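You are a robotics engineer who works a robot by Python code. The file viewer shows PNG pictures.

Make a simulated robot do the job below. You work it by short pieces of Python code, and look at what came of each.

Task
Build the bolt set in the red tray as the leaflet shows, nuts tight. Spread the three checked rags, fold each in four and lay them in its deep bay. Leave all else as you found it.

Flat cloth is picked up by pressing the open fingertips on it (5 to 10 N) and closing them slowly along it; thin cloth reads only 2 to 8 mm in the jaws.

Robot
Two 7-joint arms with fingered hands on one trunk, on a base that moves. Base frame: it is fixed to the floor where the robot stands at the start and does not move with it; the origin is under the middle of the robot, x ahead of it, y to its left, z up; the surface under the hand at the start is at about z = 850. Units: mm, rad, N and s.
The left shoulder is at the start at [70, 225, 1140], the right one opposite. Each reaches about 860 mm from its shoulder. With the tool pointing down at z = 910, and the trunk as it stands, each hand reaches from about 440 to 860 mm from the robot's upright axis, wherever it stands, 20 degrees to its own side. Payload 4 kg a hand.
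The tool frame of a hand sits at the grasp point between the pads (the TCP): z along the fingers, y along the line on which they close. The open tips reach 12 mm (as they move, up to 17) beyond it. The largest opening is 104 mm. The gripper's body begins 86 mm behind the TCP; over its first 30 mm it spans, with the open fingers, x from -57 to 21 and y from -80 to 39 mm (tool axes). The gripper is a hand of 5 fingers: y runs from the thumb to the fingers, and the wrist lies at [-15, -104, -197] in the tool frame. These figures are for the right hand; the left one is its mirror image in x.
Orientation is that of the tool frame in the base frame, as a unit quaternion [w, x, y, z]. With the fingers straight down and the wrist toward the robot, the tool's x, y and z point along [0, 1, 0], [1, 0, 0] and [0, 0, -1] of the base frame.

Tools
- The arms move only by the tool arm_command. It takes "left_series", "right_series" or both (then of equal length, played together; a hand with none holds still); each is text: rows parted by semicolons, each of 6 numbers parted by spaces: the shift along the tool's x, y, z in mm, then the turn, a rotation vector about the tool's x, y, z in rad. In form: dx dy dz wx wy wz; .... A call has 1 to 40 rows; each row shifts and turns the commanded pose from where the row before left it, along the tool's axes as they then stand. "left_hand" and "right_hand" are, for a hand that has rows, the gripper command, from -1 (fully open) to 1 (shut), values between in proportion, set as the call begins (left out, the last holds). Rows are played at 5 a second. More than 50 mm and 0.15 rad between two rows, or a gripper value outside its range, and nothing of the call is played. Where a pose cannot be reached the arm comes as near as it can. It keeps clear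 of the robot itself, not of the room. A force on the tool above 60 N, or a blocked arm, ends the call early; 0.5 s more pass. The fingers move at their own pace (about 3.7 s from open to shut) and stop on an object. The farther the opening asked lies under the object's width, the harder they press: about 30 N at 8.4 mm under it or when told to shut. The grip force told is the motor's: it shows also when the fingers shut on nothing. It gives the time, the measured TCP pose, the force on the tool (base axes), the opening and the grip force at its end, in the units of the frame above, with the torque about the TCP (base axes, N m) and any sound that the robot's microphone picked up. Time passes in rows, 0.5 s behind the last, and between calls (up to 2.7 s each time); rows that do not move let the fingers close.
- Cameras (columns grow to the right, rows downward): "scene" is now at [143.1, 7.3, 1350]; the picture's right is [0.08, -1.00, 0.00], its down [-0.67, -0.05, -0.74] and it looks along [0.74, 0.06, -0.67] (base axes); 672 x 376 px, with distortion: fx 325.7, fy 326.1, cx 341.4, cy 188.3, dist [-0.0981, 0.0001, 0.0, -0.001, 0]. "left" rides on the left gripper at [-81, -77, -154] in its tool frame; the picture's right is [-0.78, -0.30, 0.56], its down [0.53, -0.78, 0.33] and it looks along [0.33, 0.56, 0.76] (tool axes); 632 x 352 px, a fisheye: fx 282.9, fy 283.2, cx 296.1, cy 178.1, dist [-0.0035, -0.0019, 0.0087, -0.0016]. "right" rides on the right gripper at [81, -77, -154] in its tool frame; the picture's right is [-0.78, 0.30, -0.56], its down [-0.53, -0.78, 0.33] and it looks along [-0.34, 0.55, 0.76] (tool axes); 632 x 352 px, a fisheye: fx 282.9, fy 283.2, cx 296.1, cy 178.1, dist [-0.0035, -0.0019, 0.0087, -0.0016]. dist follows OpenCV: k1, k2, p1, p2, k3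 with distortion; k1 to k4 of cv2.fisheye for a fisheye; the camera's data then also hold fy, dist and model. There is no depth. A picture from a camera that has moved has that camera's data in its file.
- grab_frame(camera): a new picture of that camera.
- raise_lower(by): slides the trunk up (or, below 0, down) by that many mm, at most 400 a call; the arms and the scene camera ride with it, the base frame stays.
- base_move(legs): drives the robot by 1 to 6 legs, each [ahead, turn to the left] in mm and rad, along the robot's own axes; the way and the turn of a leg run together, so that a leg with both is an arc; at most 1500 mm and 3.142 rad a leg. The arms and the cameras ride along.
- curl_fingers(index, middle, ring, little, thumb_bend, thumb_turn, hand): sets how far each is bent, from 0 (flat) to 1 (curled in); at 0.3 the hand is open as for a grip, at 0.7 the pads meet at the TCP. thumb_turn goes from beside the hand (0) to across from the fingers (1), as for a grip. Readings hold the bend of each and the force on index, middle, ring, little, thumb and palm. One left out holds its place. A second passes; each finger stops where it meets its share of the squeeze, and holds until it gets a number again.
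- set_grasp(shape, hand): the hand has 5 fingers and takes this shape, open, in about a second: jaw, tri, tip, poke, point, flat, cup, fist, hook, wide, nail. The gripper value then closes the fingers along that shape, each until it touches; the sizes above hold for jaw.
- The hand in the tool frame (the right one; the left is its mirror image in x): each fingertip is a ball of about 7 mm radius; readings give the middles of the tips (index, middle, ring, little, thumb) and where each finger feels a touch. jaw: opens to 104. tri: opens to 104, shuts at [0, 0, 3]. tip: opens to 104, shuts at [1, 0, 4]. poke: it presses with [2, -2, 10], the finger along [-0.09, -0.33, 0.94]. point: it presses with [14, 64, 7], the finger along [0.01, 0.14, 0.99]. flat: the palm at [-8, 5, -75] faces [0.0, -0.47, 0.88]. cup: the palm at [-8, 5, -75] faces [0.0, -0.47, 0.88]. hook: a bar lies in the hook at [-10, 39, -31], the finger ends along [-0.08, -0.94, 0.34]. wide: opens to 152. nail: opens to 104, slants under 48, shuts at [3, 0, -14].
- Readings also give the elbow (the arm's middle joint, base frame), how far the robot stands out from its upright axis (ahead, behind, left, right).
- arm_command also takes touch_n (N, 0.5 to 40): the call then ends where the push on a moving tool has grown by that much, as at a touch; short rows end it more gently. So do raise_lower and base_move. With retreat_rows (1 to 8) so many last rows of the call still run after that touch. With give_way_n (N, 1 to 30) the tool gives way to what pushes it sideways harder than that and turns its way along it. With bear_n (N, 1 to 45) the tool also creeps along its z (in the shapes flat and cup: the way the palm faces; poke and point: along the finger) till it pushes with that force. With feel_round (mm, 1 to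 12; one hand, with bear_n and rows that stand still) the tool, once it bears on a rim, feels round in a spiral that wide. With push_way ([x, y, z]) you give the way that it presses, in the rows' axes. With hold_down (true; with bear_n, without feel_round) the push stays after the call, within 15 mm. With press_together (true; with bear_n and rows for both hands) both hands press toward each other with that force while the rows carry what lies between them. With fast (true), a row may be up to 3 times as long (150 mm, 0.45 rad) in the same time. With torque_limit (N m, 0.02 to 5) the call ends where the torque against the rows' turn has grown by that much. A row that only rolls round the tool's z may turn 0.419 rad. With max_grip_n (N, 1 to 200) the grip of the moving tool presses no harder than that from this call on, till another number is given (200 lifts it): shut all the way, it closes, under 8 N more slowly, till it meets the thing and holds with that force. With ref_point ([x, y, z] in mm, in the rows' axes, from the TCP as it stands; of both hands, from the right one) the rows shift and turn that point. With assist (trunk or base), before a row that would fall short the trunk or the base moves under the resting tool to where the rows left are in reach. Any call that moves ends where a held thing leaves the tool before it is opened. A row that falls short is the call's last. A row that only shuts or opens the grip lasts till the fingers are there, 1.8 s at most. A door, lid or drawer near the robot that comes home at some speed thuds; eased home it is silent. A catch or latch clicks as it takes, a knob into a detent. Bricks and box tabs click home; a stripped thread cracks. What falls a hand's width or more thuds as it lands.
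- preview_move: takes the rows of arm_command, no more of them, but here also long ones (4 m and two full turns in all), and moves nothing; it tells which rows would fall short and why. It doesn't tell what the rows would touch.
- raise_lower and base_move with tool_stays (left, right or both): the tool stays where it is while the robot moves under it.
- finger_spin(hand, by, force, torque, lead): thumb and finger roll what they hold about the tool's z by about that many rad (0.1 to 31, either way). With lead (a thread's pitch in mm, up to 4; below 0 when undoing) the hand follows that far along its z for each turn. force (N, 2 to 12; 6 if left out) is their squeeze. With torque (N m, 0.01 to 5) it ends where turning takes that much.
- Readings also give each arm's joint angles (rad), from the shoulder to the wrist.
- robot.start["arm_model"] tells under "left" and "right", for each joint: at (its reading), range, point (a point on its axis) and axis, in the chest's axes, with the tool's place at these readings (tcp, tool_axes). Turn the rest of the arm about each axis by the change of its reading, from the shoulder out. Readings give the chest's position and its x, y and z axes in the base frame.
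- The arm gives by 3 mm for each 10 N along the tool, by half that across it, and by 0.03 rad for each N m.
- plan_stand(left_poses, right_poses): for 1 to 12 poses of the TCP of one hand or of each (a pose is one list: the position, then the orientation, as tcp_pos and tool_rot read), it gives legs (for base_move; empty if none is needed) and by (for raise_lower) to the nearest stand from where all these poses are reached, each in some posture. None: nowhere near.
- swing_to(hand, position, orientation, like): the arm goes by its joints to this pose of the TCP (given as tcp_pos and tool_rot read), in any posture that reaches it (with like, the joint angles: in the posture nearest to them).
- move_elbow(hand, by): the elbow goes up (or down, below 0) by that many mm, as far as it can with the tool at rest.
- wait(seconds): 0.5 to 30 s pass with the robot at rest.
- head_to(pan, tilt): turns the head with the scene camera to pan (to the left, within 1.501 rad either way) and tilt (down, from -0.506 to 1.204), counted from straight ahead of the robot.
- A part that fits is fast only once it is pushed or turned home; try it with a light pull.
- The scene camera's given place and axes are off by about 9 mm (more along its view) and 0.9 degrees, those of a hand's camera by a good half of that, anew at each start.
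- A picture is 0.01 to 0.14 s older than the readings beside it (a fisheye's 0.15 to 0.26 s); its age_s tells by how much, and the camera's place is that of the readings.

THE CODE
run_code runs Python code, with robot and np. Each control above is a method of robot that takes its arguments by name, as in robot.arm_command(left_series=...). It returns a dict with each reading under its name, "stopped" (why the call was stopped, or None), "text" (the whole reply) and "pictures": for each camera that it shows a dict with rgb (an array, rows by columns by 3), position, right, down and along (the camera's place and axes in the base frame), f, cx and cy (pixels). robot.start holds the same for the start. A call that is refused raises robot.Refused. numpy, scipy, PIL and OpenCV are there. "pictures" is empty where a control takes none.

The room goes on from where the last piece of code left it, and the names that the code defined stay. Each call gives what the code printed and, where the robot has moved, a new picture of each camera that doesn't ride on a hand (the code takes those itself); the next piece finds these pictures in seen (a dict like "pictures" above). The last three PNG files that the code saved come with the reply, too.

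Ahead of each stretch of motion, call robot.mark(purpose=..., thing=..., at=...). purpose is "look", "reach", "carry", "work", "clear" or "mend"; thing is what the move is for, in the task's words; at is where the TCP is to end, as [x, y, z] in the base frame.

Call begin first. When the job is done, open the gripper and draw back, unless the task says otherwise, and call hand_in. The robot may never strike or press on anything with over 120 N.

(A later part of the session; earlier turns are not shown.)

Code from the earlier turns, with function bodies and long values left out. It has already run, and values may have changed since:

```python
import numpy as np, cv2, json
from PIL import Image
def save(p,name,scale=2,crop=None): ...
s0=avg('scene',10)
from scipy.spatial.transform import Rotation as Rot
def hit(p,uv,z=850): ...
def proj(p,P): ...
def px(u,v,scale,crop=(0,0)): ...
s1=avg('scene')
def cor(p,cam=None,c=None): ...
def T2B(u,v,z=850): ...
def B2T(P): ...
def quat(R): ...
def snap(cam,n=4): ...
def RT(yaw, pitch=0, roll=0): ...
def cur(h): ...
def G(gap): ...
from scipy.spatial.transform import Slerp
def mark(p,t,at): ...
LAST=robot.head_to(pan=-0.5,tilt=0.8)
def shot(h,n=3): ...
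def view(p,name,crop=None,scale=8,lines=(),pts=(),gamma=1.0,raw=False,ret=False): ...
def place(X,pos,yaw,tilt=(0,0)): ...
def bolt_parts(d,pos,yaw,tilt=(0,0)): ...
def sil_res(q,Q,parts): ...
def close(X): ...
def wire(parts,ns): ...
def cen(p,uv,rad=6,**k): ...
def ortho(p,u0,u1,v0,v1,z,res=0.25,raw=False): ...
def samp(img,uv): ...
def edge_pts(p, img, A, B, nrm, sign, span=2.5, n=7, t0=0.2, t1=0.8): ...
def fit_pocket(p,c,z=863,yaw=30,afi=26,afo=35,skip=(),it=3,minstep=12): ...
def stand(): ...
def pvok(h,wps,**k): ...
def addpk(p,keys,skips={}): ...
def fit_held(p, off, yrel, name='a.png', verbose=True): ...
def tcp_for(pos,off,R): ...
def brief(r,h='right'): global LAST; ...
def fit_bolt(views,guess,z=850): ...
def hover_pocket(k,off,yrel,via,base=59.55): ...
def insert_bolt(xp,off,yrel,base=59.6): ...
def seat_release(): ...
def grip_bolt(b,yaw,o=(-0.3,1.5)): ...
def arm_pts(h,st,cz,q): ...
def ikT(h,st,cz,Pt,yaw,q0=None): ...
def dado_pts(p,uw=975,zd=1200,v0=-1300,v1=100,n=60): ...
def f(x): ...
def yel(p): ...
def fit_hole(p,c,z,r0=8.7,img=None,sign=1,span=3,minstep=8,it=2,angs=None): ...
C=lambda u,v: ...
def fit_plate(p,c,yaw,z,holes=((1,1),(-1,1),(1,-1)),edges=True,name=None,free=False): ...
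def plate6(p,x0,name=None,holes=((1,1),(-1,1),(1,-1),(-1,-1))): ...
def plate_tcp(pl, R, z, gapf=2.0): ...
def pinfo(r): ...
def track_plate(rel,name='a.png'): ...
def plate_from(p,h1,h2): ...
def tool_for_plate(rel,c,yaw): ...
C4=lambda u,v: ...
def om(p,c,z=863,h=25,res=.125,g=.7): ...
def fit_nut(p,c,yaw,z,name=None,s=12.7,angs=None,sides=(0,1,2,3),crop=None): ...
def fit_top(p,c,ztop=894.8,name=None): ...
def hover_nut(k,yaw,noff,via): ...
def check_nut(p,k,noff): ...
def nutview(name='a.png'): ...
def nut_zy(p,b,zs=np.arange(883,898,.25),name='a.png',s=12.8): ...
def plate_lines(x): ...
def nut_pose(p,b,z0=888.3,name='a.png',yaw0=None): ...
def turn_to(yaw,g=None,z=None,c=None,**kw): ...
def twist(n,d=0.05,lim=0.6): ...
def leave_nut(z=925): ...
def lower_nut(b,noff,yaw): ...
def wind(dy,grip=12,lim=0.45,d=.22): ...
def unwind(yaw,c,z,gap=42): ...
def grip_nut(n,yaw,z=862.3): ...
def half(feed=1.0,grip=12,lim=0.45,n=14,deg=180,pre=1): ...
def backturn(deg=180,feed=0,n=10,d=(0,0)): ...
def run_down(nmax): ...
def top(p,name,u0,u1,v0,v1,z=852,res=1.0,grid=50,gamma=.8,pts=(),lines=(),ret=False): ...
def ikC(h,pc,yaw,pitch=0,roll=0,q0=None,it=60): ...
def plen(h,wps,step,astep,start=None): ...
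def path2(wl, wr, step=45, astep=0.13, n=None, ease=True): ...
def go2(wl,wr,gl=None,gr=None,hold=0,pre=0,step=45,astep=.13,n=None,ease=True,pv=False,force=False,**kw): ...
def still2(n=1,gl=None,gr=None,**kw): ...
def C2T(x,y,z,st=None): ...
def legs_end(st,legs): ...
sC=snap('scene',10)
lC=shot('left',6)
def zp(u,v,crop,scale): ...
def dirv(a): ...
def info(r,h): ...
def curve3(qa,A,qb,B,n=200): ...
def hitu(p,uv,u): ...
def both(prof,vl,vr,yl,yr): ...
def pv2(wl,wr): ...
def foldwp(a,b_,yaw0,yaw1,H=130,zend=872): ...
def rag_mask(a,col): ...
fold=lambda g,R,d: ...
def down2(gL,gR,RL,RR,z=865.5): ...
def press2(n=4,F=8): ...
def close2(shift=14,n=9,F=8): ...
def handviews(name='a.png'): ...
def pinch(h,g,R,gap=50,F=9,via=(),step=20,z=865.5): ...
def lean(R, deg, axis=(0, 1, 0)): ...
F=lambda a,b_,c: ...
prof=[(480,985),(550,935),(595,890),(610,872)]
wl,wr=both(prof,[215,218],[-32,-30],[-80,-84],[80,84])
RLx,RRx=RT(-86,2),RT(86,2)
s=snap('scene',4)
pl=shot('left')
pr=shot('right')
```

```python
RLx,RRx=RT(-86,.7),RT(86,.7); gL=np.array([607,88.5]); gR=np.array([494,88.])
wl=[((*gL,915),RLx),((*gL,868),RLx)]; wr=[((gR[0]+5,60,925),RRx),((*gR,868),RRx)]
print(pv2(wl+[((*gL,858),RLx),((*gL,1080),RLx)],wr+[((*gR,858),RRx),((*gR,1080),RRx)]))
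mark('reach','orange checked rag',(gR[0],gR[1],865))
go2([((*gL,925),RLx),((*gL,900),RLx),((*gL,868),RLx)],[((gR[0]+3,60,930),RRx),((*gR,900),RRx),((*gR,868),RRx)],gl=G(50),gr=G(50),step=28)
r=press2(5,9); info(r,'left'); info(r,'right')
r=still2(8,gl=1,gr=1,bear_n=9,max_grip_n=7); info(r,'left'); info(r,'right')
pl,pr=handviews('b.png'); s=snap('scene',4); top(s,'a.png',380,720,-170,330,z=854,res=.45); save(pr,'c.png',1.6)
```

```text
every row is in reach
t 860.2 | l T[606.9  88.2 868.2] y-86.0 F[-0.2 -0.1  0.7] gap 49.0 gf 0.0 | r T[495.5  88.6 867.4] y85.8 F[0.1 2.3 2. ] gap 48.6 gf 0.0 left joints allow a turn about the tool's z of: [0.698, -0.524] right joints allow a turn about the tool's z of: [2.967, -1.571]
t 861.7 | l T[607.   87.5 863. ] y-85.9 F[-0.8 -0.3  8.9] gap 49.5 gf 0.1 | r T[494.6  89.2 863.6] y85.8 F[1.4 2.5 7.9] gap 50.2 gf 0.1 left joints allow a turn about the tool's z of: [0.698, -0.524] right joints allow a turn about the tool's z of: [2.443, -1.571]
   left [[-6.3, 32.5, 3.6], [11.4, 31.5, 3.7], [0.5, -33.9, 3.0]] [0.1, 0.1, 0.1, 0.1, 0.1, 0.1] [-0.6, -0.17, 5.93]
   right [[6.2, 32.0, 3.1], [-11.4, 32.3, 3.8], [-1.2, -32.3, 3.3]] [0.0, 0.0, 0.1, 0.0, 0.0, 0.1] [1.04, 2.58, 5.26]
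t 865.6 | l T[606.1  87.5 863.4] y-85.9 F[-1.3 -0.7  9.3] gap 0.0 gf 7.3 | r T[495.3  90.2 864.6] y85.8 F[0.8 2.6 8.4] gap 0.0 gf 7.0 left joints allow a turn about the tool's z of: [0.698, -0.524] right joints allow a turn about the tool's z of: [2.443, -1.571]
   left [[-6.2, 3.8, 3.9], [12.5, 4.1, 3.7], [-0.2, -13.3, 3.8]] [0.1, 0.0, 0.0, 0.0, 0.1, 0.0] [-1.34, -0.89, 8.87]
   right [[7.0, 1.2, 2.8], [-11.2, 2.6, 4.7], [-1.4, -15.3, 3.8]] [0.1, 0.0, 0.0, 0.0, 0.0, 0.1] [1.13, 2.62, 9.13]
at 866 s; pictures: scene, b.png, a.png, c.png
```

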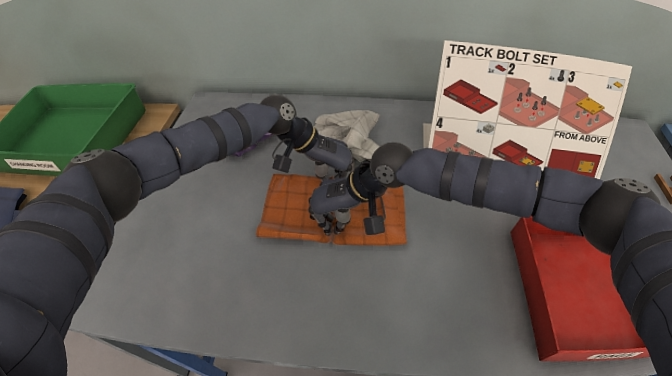

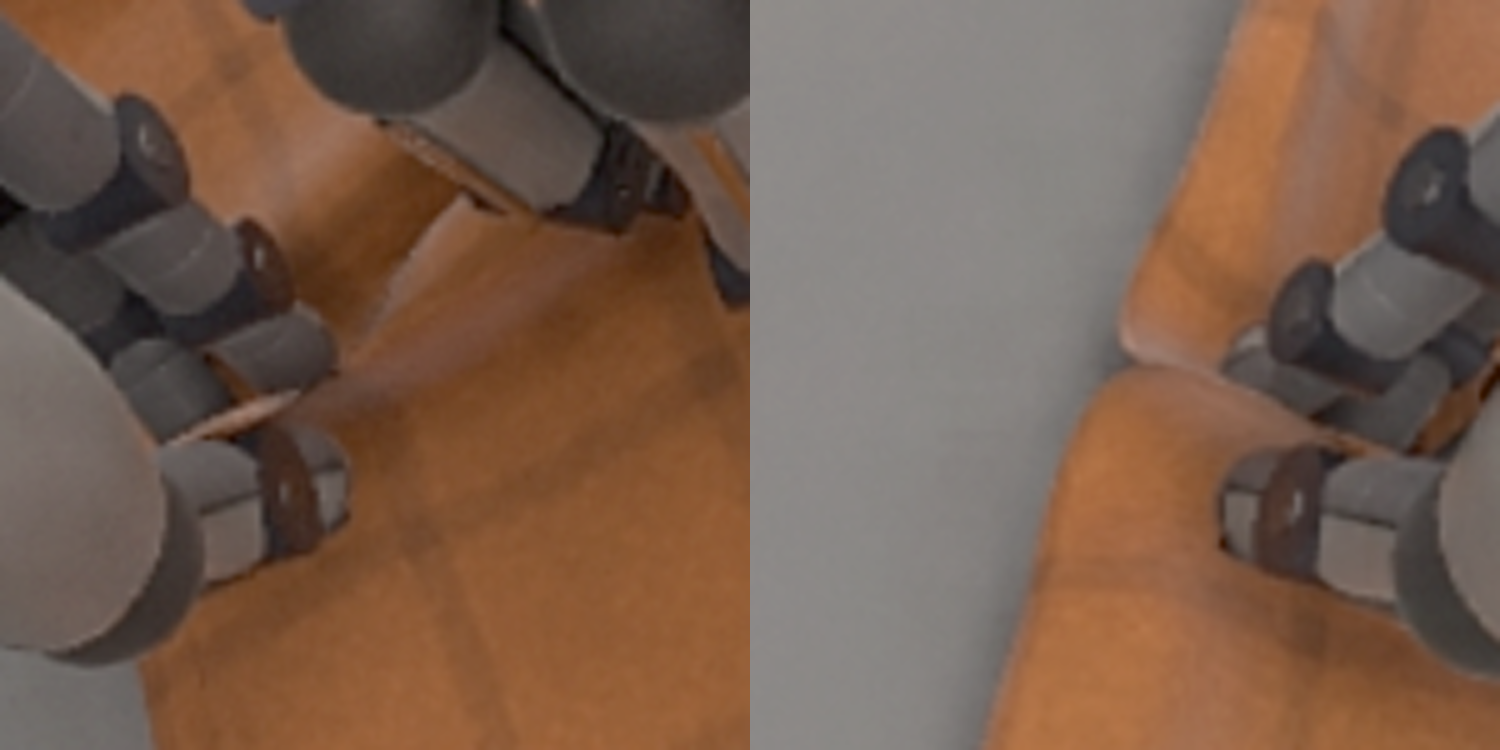

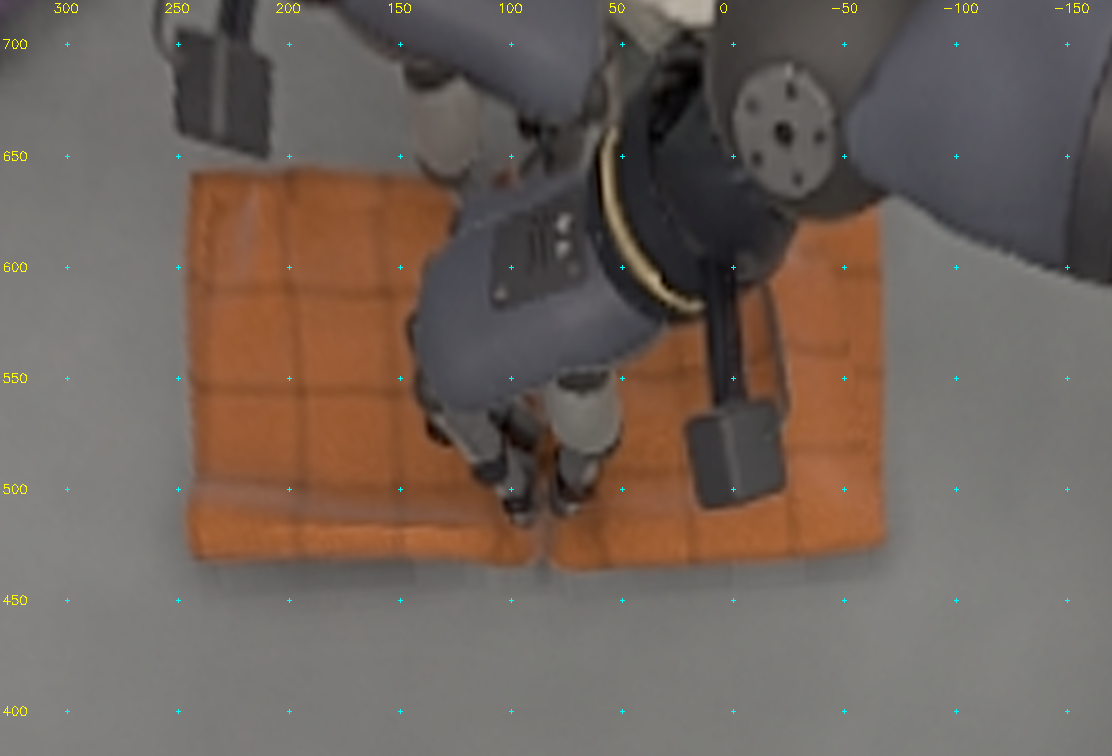

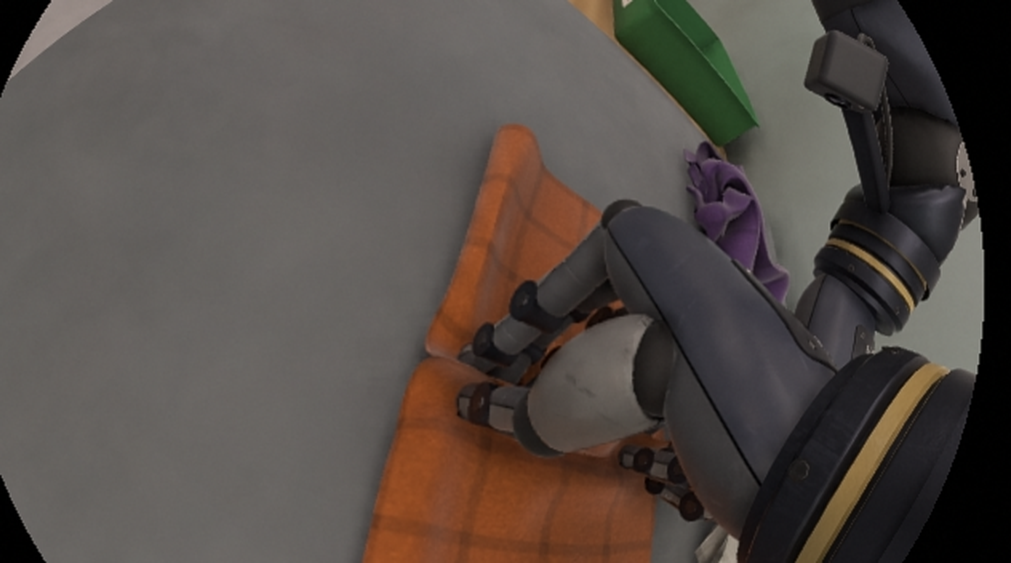

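```python
mark('work','orange checked rag',(470,70,1115))
r=go2([((606,87.5,900),RT(-86)),((582,70,1115),RT(-86))],[((495,89,900),RT(86)),((469,70,1115),RT(84))],gl=1,gr=1,pre=1,max_grip_n=22,step=28,hold=2)
s=snap('scene',4); save(s,'a.png',2.5); pl=shot('left'); pr=shot('right'); save(pl,'b.png',1.6); save(pr,'c.png',1.6)
```

```text
t 868.5 | l T[ 582.2   70.2 1109.9] y-86.1 F[-2.6 -1.5  0.7] gap 0.0 gf 22.0 | r T[ 470.2   68.2 1111.4] y84.0 F[ 3.5  4.7 -0.9] gap 0.0 gf 21.7 left joints allow a turn about the tool's z of: [1.222, -1.571] right joints allow a turn about the tool's z of: [3.142, -1.571]
at 869 s; pictures: scene, a.png, b.png, c.png
```

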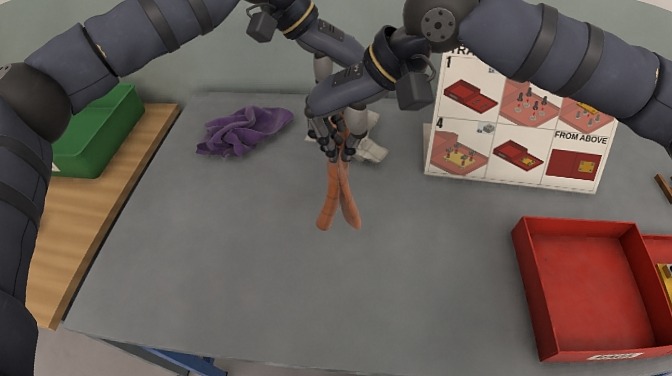

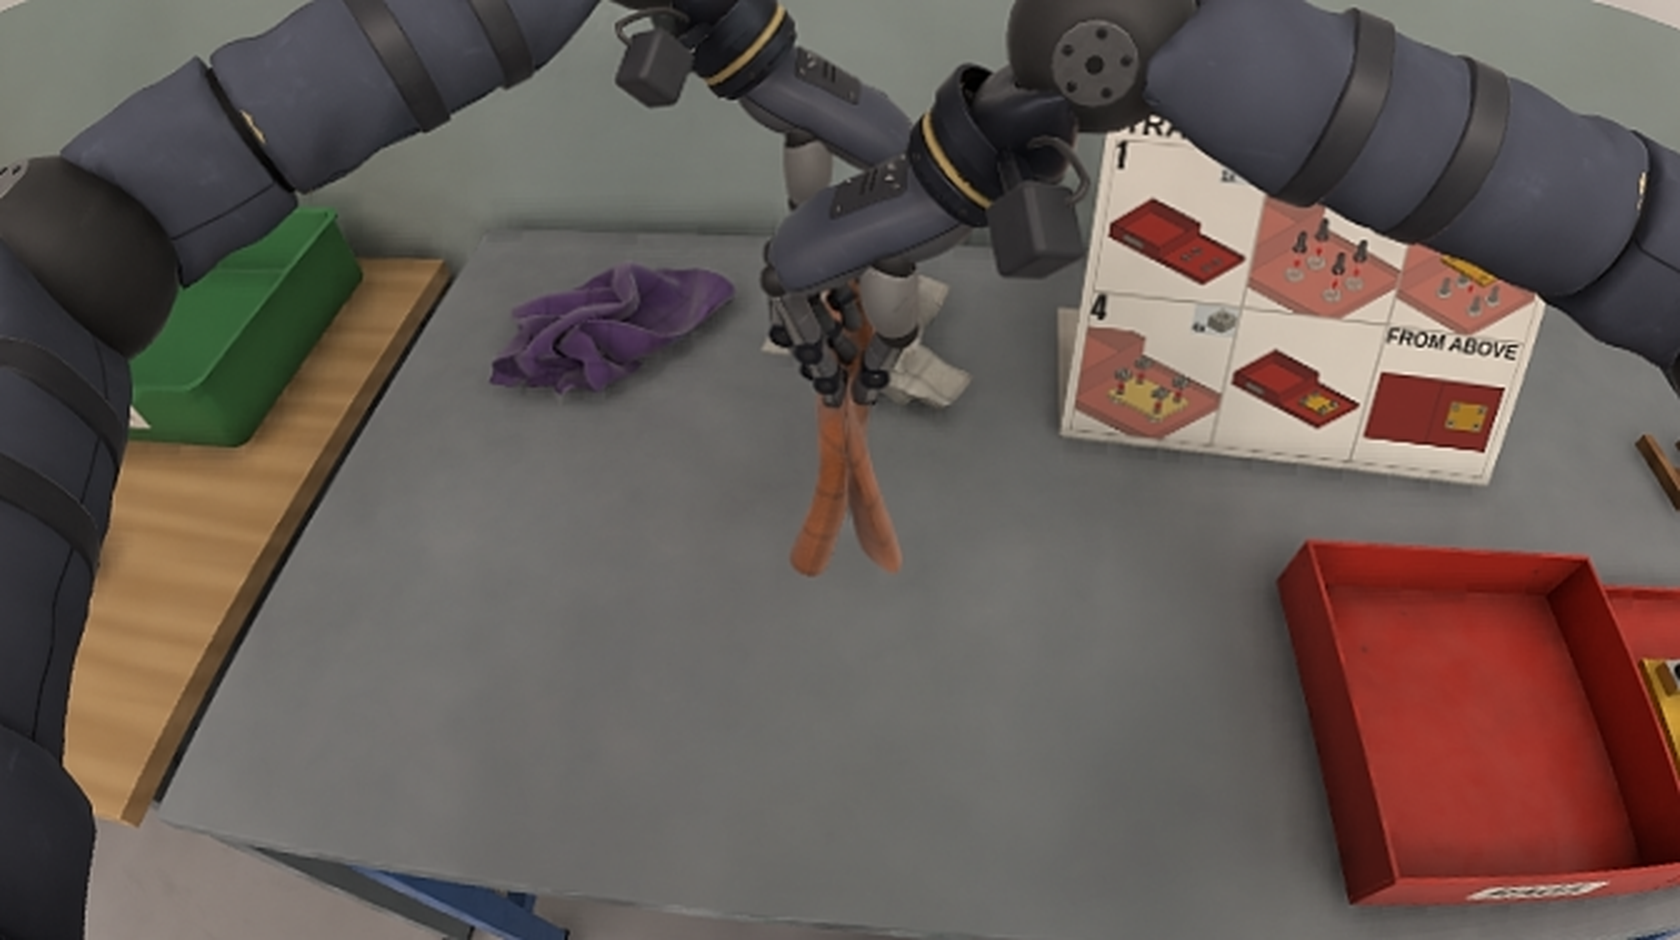

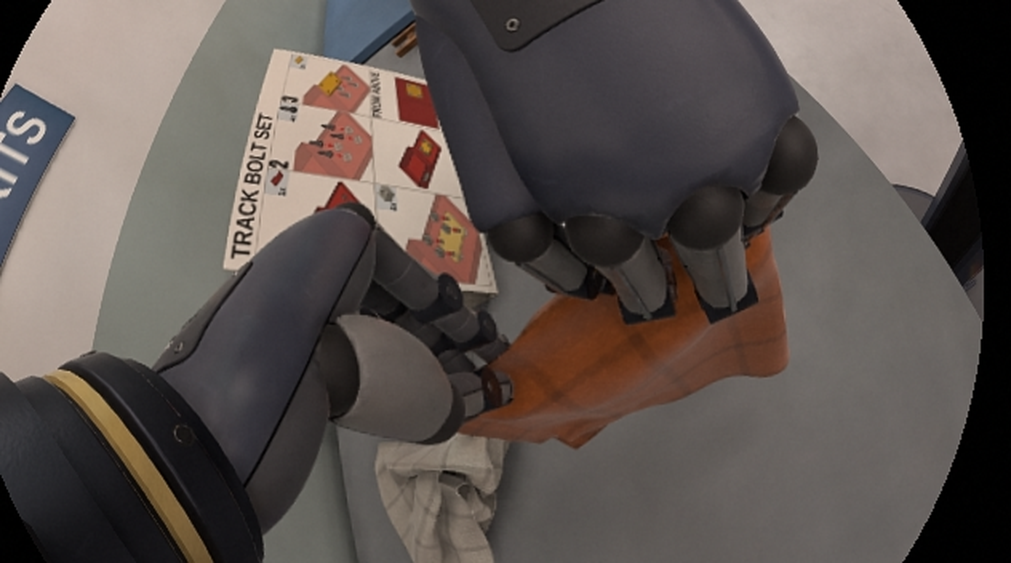

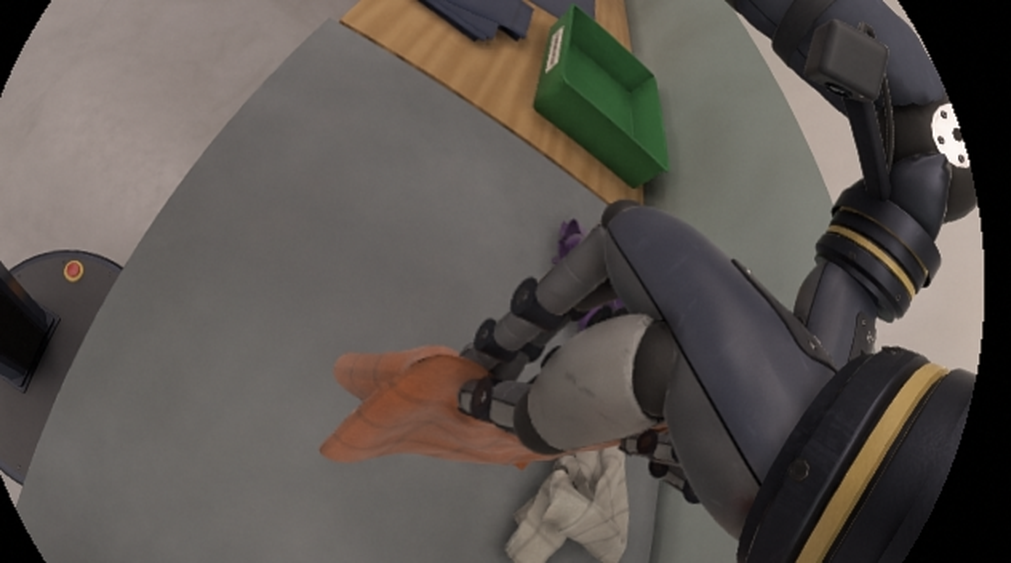

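```python
def pose(P,R): return [float(x) for x in T2B(*P)]+[float(x) for x in quat(R)]
bayprof=[(-230,1045),(-330,1025),(-400,965),(-445,902),(-482,880)]
UL,UR=437,326
LP=[pose((UL,v,z),RT(-86)) for v,z in bayprof]; RP=[pose((UR,v,z),RT(80)) for v,z in bayprof]
o=robot.plan_stand(left_poses=LP,right_poses=RP); print(o['text'] if o else o)
st=stand()
for leg in ([0,-.6],[0,-.75],[60,-.6],[60,-.75],[120,-.6],[120,-.75]):
    s_=legs_end(st,[leg]); out=[]
    for h,U_,yw in (('left',UL,-86),('right',UR,80)):
        for v,z in (bayprof[0],bayprof[-1]):
            q,e=ikT(h,s_,1264,(U_,v,z),yw,LAST[h+'_joint angles']); out.append('%s e%.3f q2 %.2f q4 %.2f'%(h[0],e,q[1],q[3]))
    print(leg,np.round(s_,2),out)
```

```text
legs: [[0.0, -1.107], [167.7, 0.0], [0.0, 0.583]]
by: 0.0
[0, -0.6] [10.63 18.98 -0.61] ['l e0.000 q2 0.70 q4 1.99', 'l e0.000 q2 -0.22 q4 0.59', 'r e0.000 q2 0.62 q4 1.90', 'r e0.000 q2 0.68 q4 1.06']
[0, -0.75] [10.63 18.98 -0.76] ['l e0.000 q2 0.92 q4 2.13', 'l e0.000 q2 0.07 q4 0.93', 'r e0.000 q2 0.41 q4 1.75', 'r e0.000 q2 0.40 q4 0.82']
[60, -0.6] [66.98  1.15 -0.61] ['l e0.000 q2 0.69 q4 2.18', 'l e0.000 q2 -0.13 q4 0.95', 'r e0.000 q2 0.73 q4 2.13', 'r e0.000 q2 0.87 q4 1.36']
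[60, -0.75] [65.02 -2.83 -0.76] ['l e0.000 q2 0.91 q4 2.31', 'l e0.000 q2 0.12 q4 1.19', 'r e0.001 q2 0.51 q4 1.99', 'r e0.000 q2 0.62 q4 1.19']
[120, -0.6] [123.33 -16.67  -0.61] ['l e0.000 q2 0.63 q4 2.34', 'l e0.000 q2 -0.10 q4 1.17', 'r e0.001 q2 0.83 q4 2.34', 'r e0.000 q2 1.04 q4 1.59']
[120, -0.75] [119.42 -24.65  -0.76] ['l e0.000 q2 0.85 q4 2.48', 'l e0.000 q2 0.14 q4 1.39', 'r e0.000 q2 0.60 q4 2.21', 'r e0.000 q2 0.79 q4 1.47']
at 872 s; pictures: scene
```

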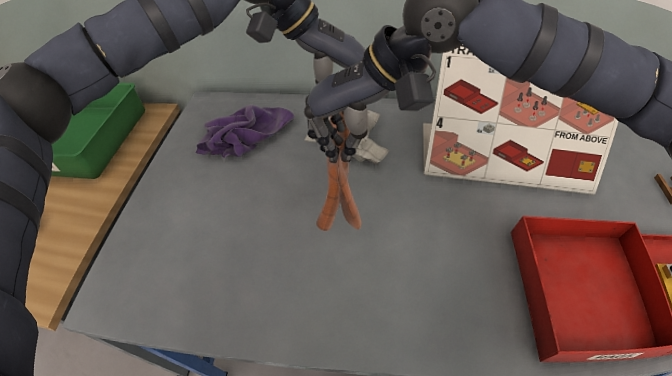

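```python
def rel(P,R,s_from,s_to):
    # the pose that, riding along from stand s_from to s_to, ends at (P,R)
    d=np.array(P[:2])-s_to[:2]; a=s_from[2]-s_to[2]; c,s=np.cos(a),np.sin(a)
    return (np.array([s_from[0]+c*d[0]-s*d[1],s_from[1]+s*d[0]+c*d[1],P[2]]),Rot.from_rotvec([0,0,a]).as_matrix()@R)
def pair_path(endL,endR,k=3):
    # rigid-ish swing of the pair: keeps the spacing while turning
    a0,b0=B2T(cur('left')[0]),B2T(cur('right')[0]); a1,b1=np.array(endL[0]),np.array(endR[0])
    th0,th1=np.arctan2(*(a0-b0)[1::-1]),np.arctan2(*(a1-b1)[1::-1]); th1=th0+(th1-th0+np.pi)%(2*np.pi)-np.pi
    d0,d1=np.linalg.norm((a0-b0)[:2]),np.linalg.norm((a1-b1)[:2]); wl=[];wr=[]
    sl=[Slerp([0,1],Rot.from_matrix(np.array([cur(h)[1],e[1]]))) for h,e in (('left',endL),('right',endR))]
    for t in np.arange(1,k+1)/k:
        m=(a0+b0)/2*(1-t)+(a1+b1)/2*t; th=th0+(th1-th0)*t; d=(d0+(d1-d0)*t)/2*np.array([np.cos(th),np.sin(th),0])
        wl.append((m+d,sl[0](t).as_matrix())); wr.append((m-d,sl[1](t).as_matrix()))
    return wl,wr
LEG=[60,-.75]; st=np.array(stand()); s_=legs_end(st,[LEG]); UL,UR=436.5,326.5
eL=rel((UL,-190,1100),RT(-86),st,s_); eR=rel((UR,-190,1100),RT(80),st,s_); print(eL[0],eR[0])
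wl,wr=pair_path(eL,eR)
mark('carry','orange checked rag',(UR,-482,880))
go2(wl,wr,step=30,astep=.11)
brief(robot.base_move(legs=[LEG]),'both'); print(stand())
s=snap('scene',4); save(s,'a.png',2); pl=shot('left'); pr=shot('right'); save(pl,'b.png',1.6); save(pr,'c.png',1.6)
print(pv2([((UL,v,z),RT(-86)) for v,z in bayprof],[((UR,v,z),RT(80)) for v,z in bayprof]))
```

```text
[ 410.01  135.24 1100.  ] [ 329.53   60.26 1100.  ]
t 873.9 | l T[ 410.6  136.  1099.2] y-43.0 F[-0.8 -2.6 -0.4] gap 0.0 gf 21.7 | r T[ 329.6   61.4 1099.1] y122.9 F[2.2 4.6 0.9] gap 0.0 gf 21.9 left joints allow a turn about the tool's z of: [3.316, -1.571] right joints allow a turn about the tool's z of: [3.142, -1.571]
t 876.7 | l T[ 436.8 -192.1 1099.1] y-86.3 F[-3.  -0.6  0.6] gap 0.0 gf 21.3 | r T[ 326.4 -190.3 1098.3] y79.6 F[3.9 1.9 1.3] gap 0.0 gf 22.3
(np.float64(64.88616377798779), np.float64(-3.1298163166781623), np.float64(-0.760346249904021))
every row is in reach
at 878 s; pictures: scene, a.png, b.png, c.png
```

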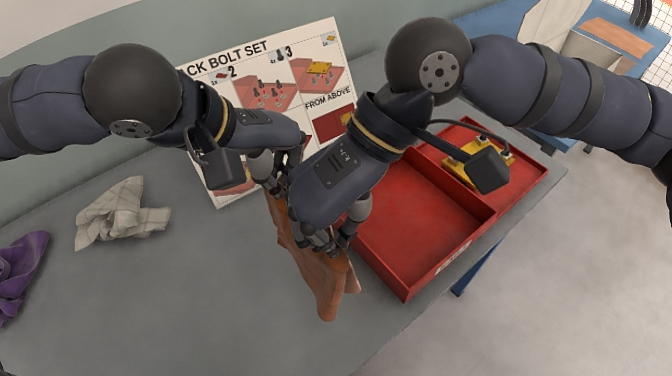

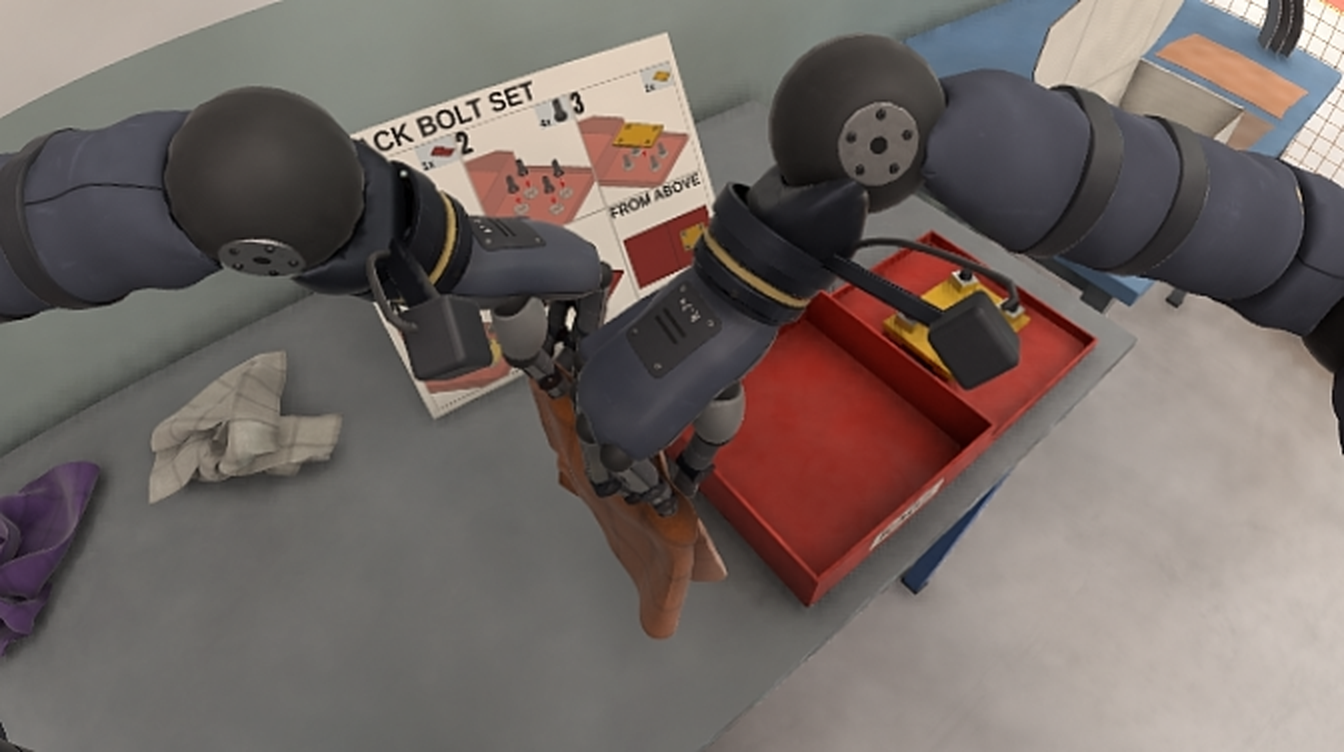

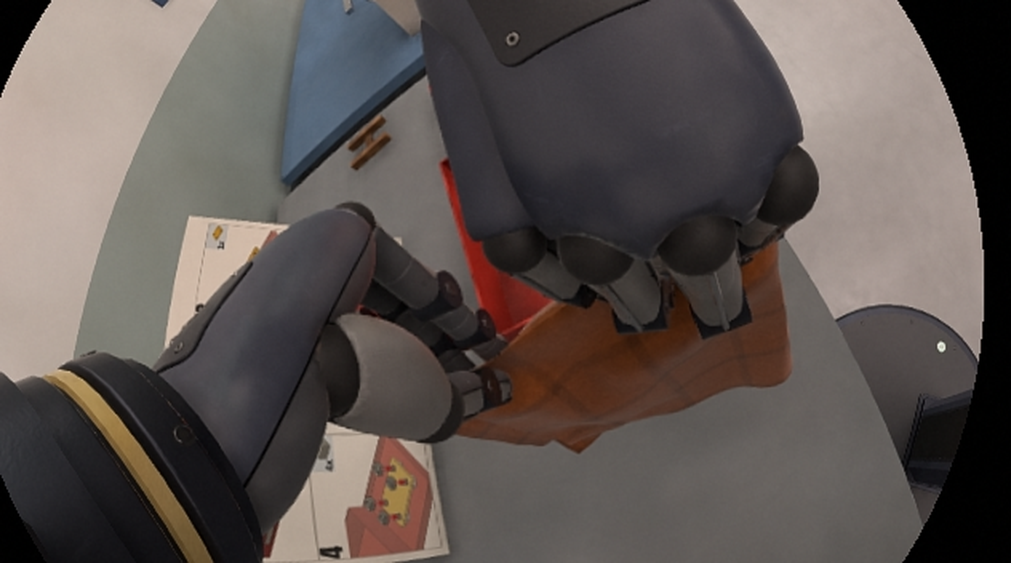

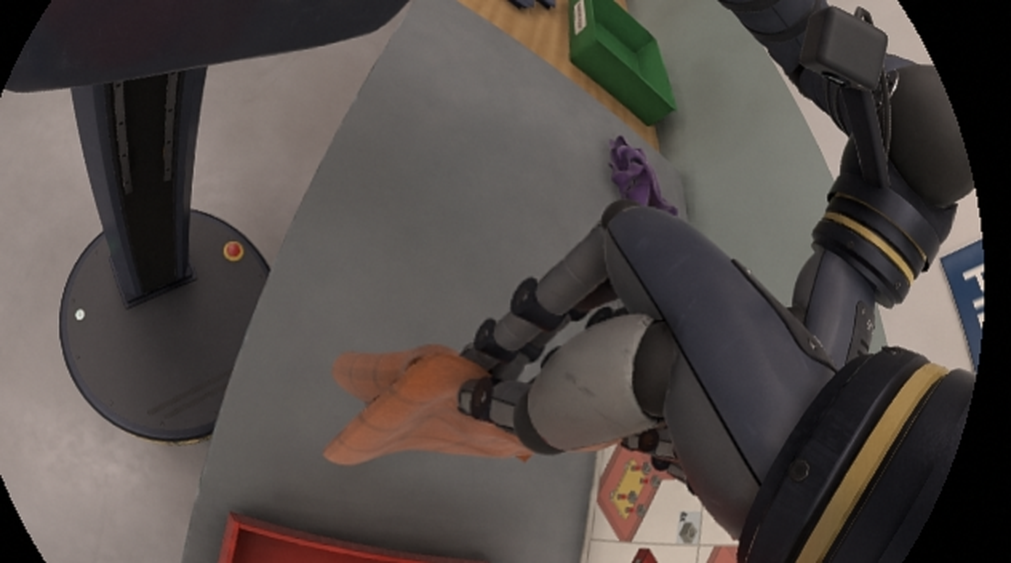

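```python
cs=cor(s)
for q in [(818,573),(990,428),(820,292)]: print(B2T(hit(cs,np.array(px(*q,2)),913)))
UL,UR=435,328
prof=[(-235,1045),(-330,1025),(-400,965),(-445,905),(-478,882)]
go2([((UL,v,z),RT(-86)) for v,z in prof],[((UR,v,z),RT(80)) for v,z in prof],step=22,hold=1)
s=snap('scene',4); save(s,'a.png',2); pl=shot('left'); pr=shot('right'); save(pl,'b.png',1.6); save(pr,'c.png',1.6)
```

```text
[ 265.69 -298.76  913.  ]
[ 260.32 -537.52  913.  ]
[ 500.6 -543.3  913. ]
t 883.4 | l T[ 435.4 -477.3  883. ] y-85.9 F[-0.2  0.7  1.6] gap 0.0 gf 22.0 | r T[ 327.4 -477.4  882.4] y80.2 F[2.  2.3 3. ] gap 0.0 gf 22.1 left joints allow a turn about the tool's z of: [1.047, -1.571] right joints allow a turn about the tool's z of: [3.316, -1.571]
at 883 s; pictures: scene, a.png, b.png, c.png
```

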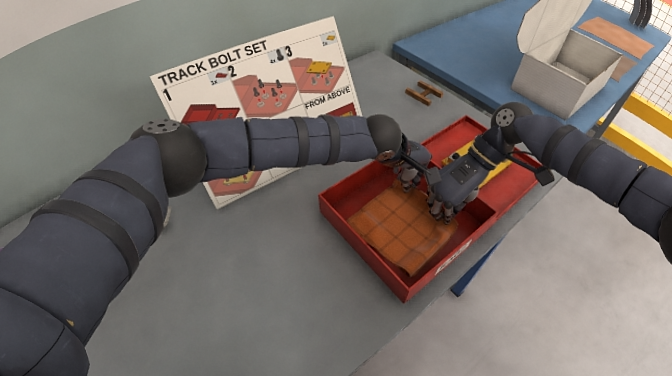

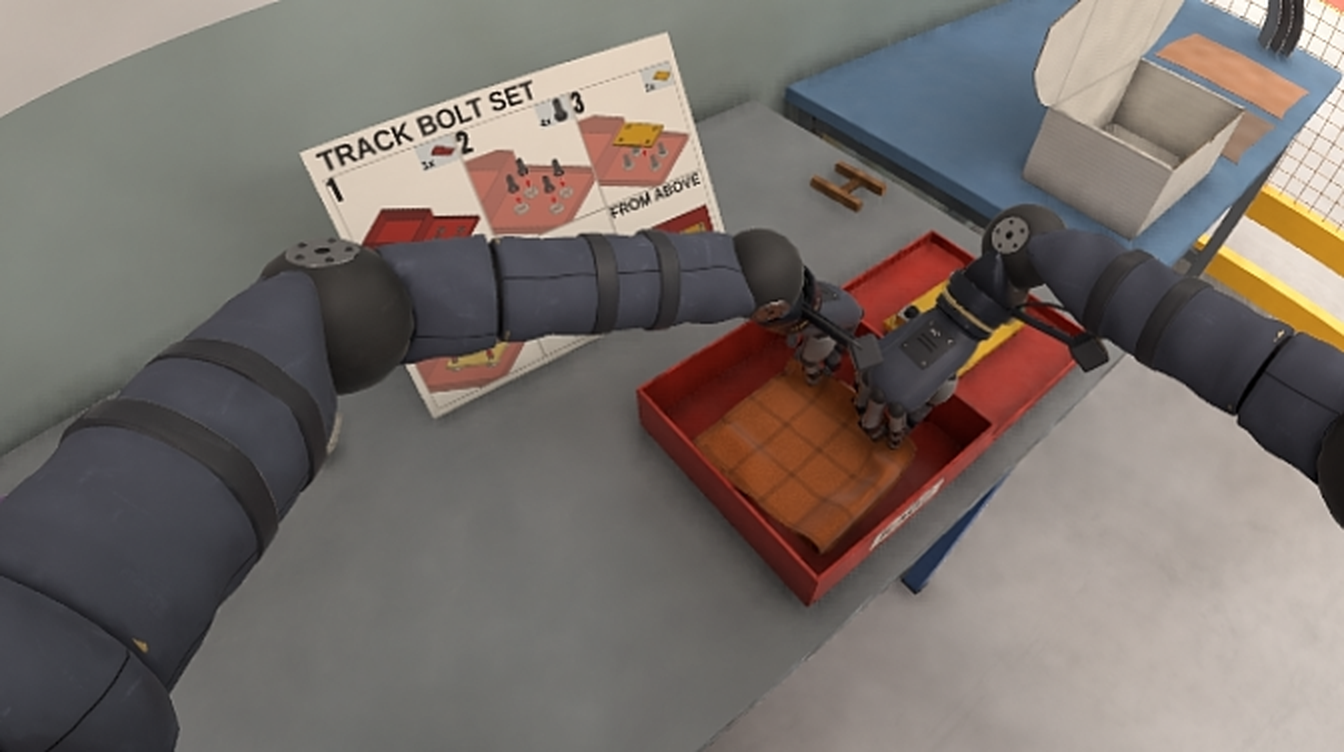

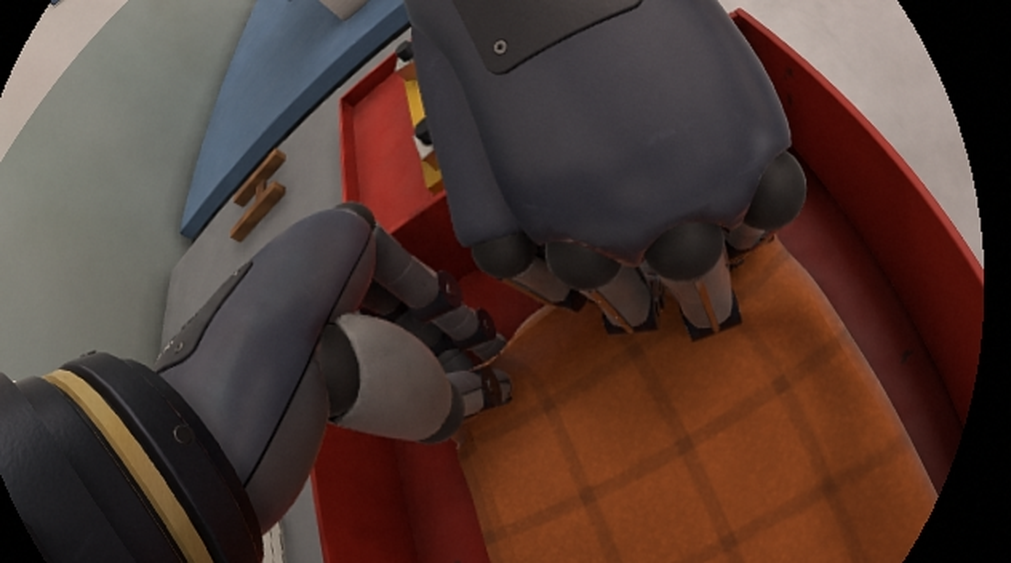

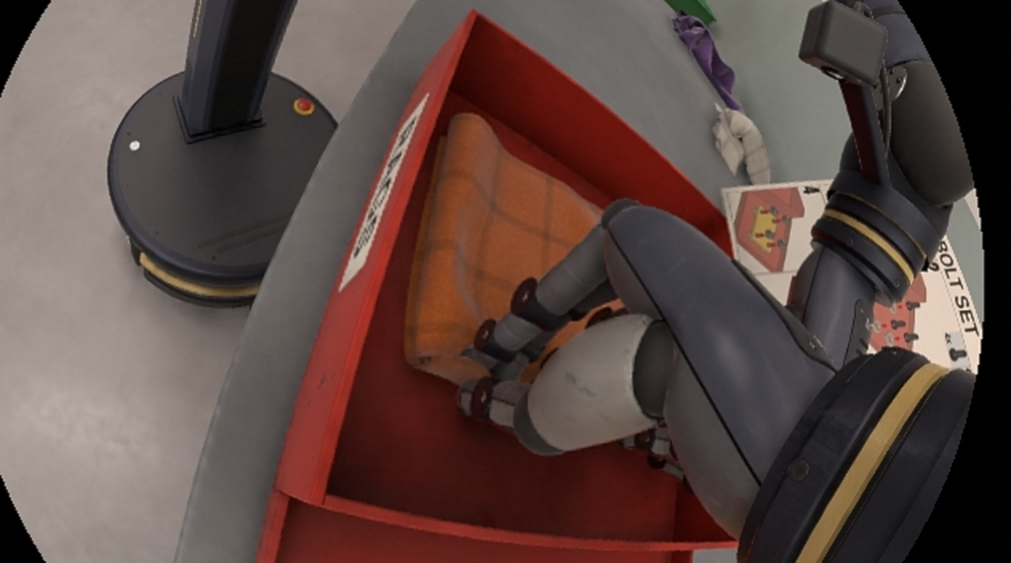

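```python
mark('clear','orange checked rag',(300,-480,1000))
go2([((UL,-480,884),RT(-86)),((UL,-478,940),RT(-86)),((UL+25,-380,1020),RT(-78))],[((UR,-480,884),RT(80)),((UR,-480,940),RT(80)),((UR-30,-480,1020),RT(62))],gl=G(26),gr=G(26),pre=1,step=28)
s=snap('scene',6); top(s,'a.png',230,560,-580,-250,z=865,res=.35); pl=shot('left'); pr=shot('right'); save(pl,'b.png',1.6); save(pr,'c.png',1.6)
```

```text
t 886.3 | l T[ 460.3 -380.4 1019.1] y-78.2 F[ 0.1 -0.6  0.9] gap 26.9 gf 0.0 | r T[ 299.  -481.  1020.1] y61.7 F[1.  0.8 0.8] gap 27.0 gf 0.1 left joints allow a turn about the tool's z of: [3.142, -2.618] right joints allow a turn about the tool's z of: [3.665, -2.094]
at 886 s; pictures: scene, a.png, b.png, c.png
```

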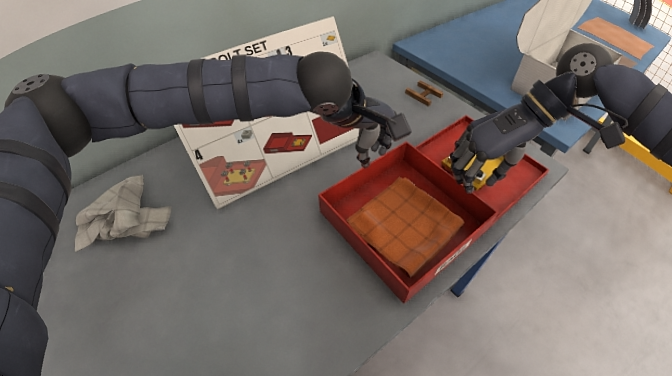

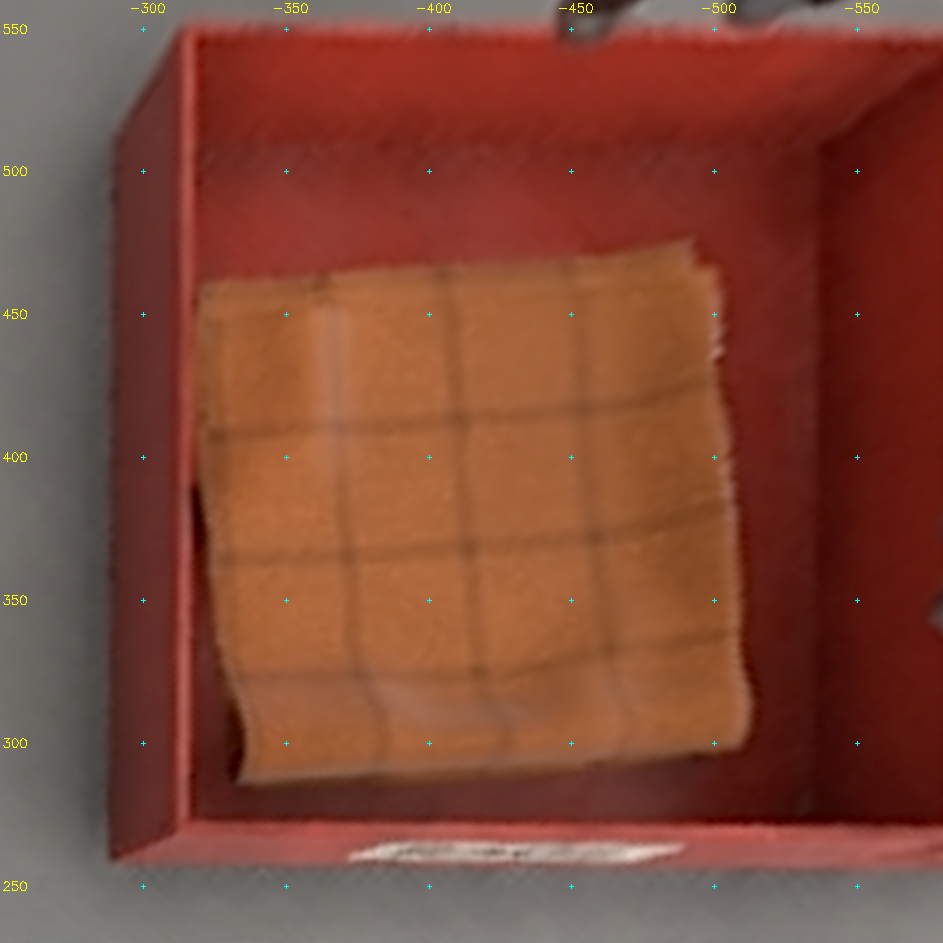

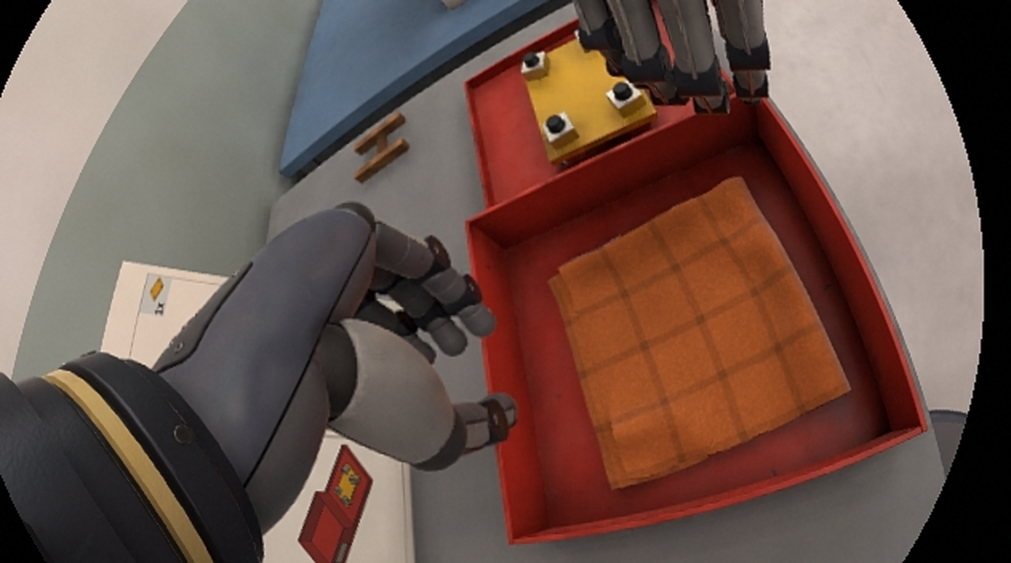

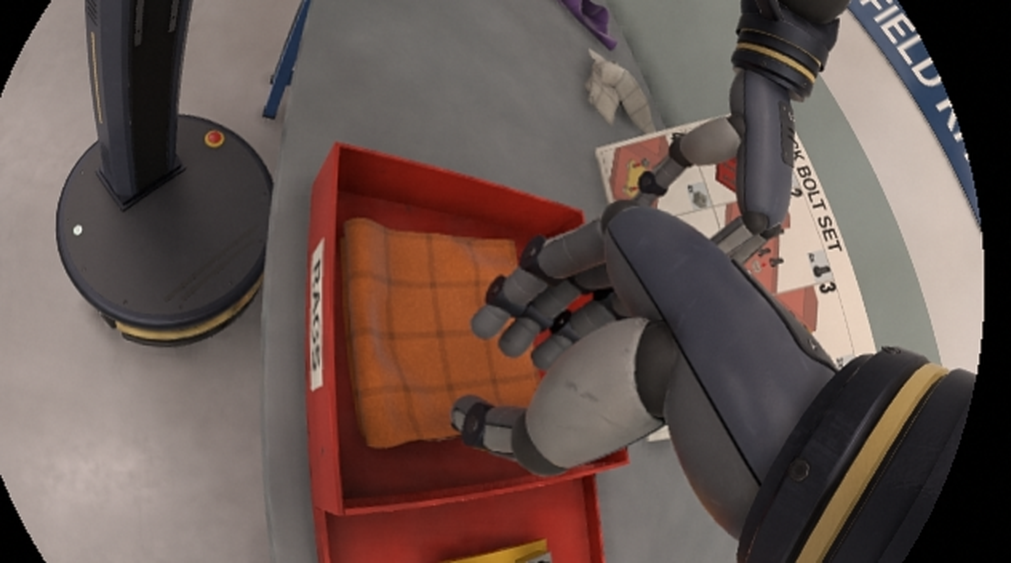

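```python
sW=snap('scene',12); view(sW,'a.png',(62,165,182,262),10,gamma=.9)
def zoomat(p,P,half=50,scale=6,gamma=.8):
    uv=proj(cor(p),T2B(*P)); x0=int(np.clip(uv[0]-half,0,p['rgb'].shape[1]-2*half)); y0=int(np.clip(uv[1]-half,0,p['rgb'].shape[0]-2*half))
    print(p['cam'],B2T(p['position']),(x0,y0)); return view(p,None,(x0,y0,x0+2*half,y0+2*half),scale,gamma=gamma,ret=True)
W0=(795,80,870)
Image.fromarray(np.hstack([zoomat(q,W0,55,6,1.0) for q in (s0,s1)])).save('b.png')
Image.fromarray(np.hstack([zoomat(q,W0,55,6,.8) for q in (lC,sC)])).save('c.png')
```

```text
scene [ 132.49  -54.56 1350.  ] (130, 121)
scene [ 127.53   14.27 1343.7 ] (373, 74)
left [ 366.22  269.55 1223.1 ] (299, 0)
scene [ 143.5    26.52 1459.5 ] (290, 74)
at 886 s; pictures: a.png, b.png, c.png
```

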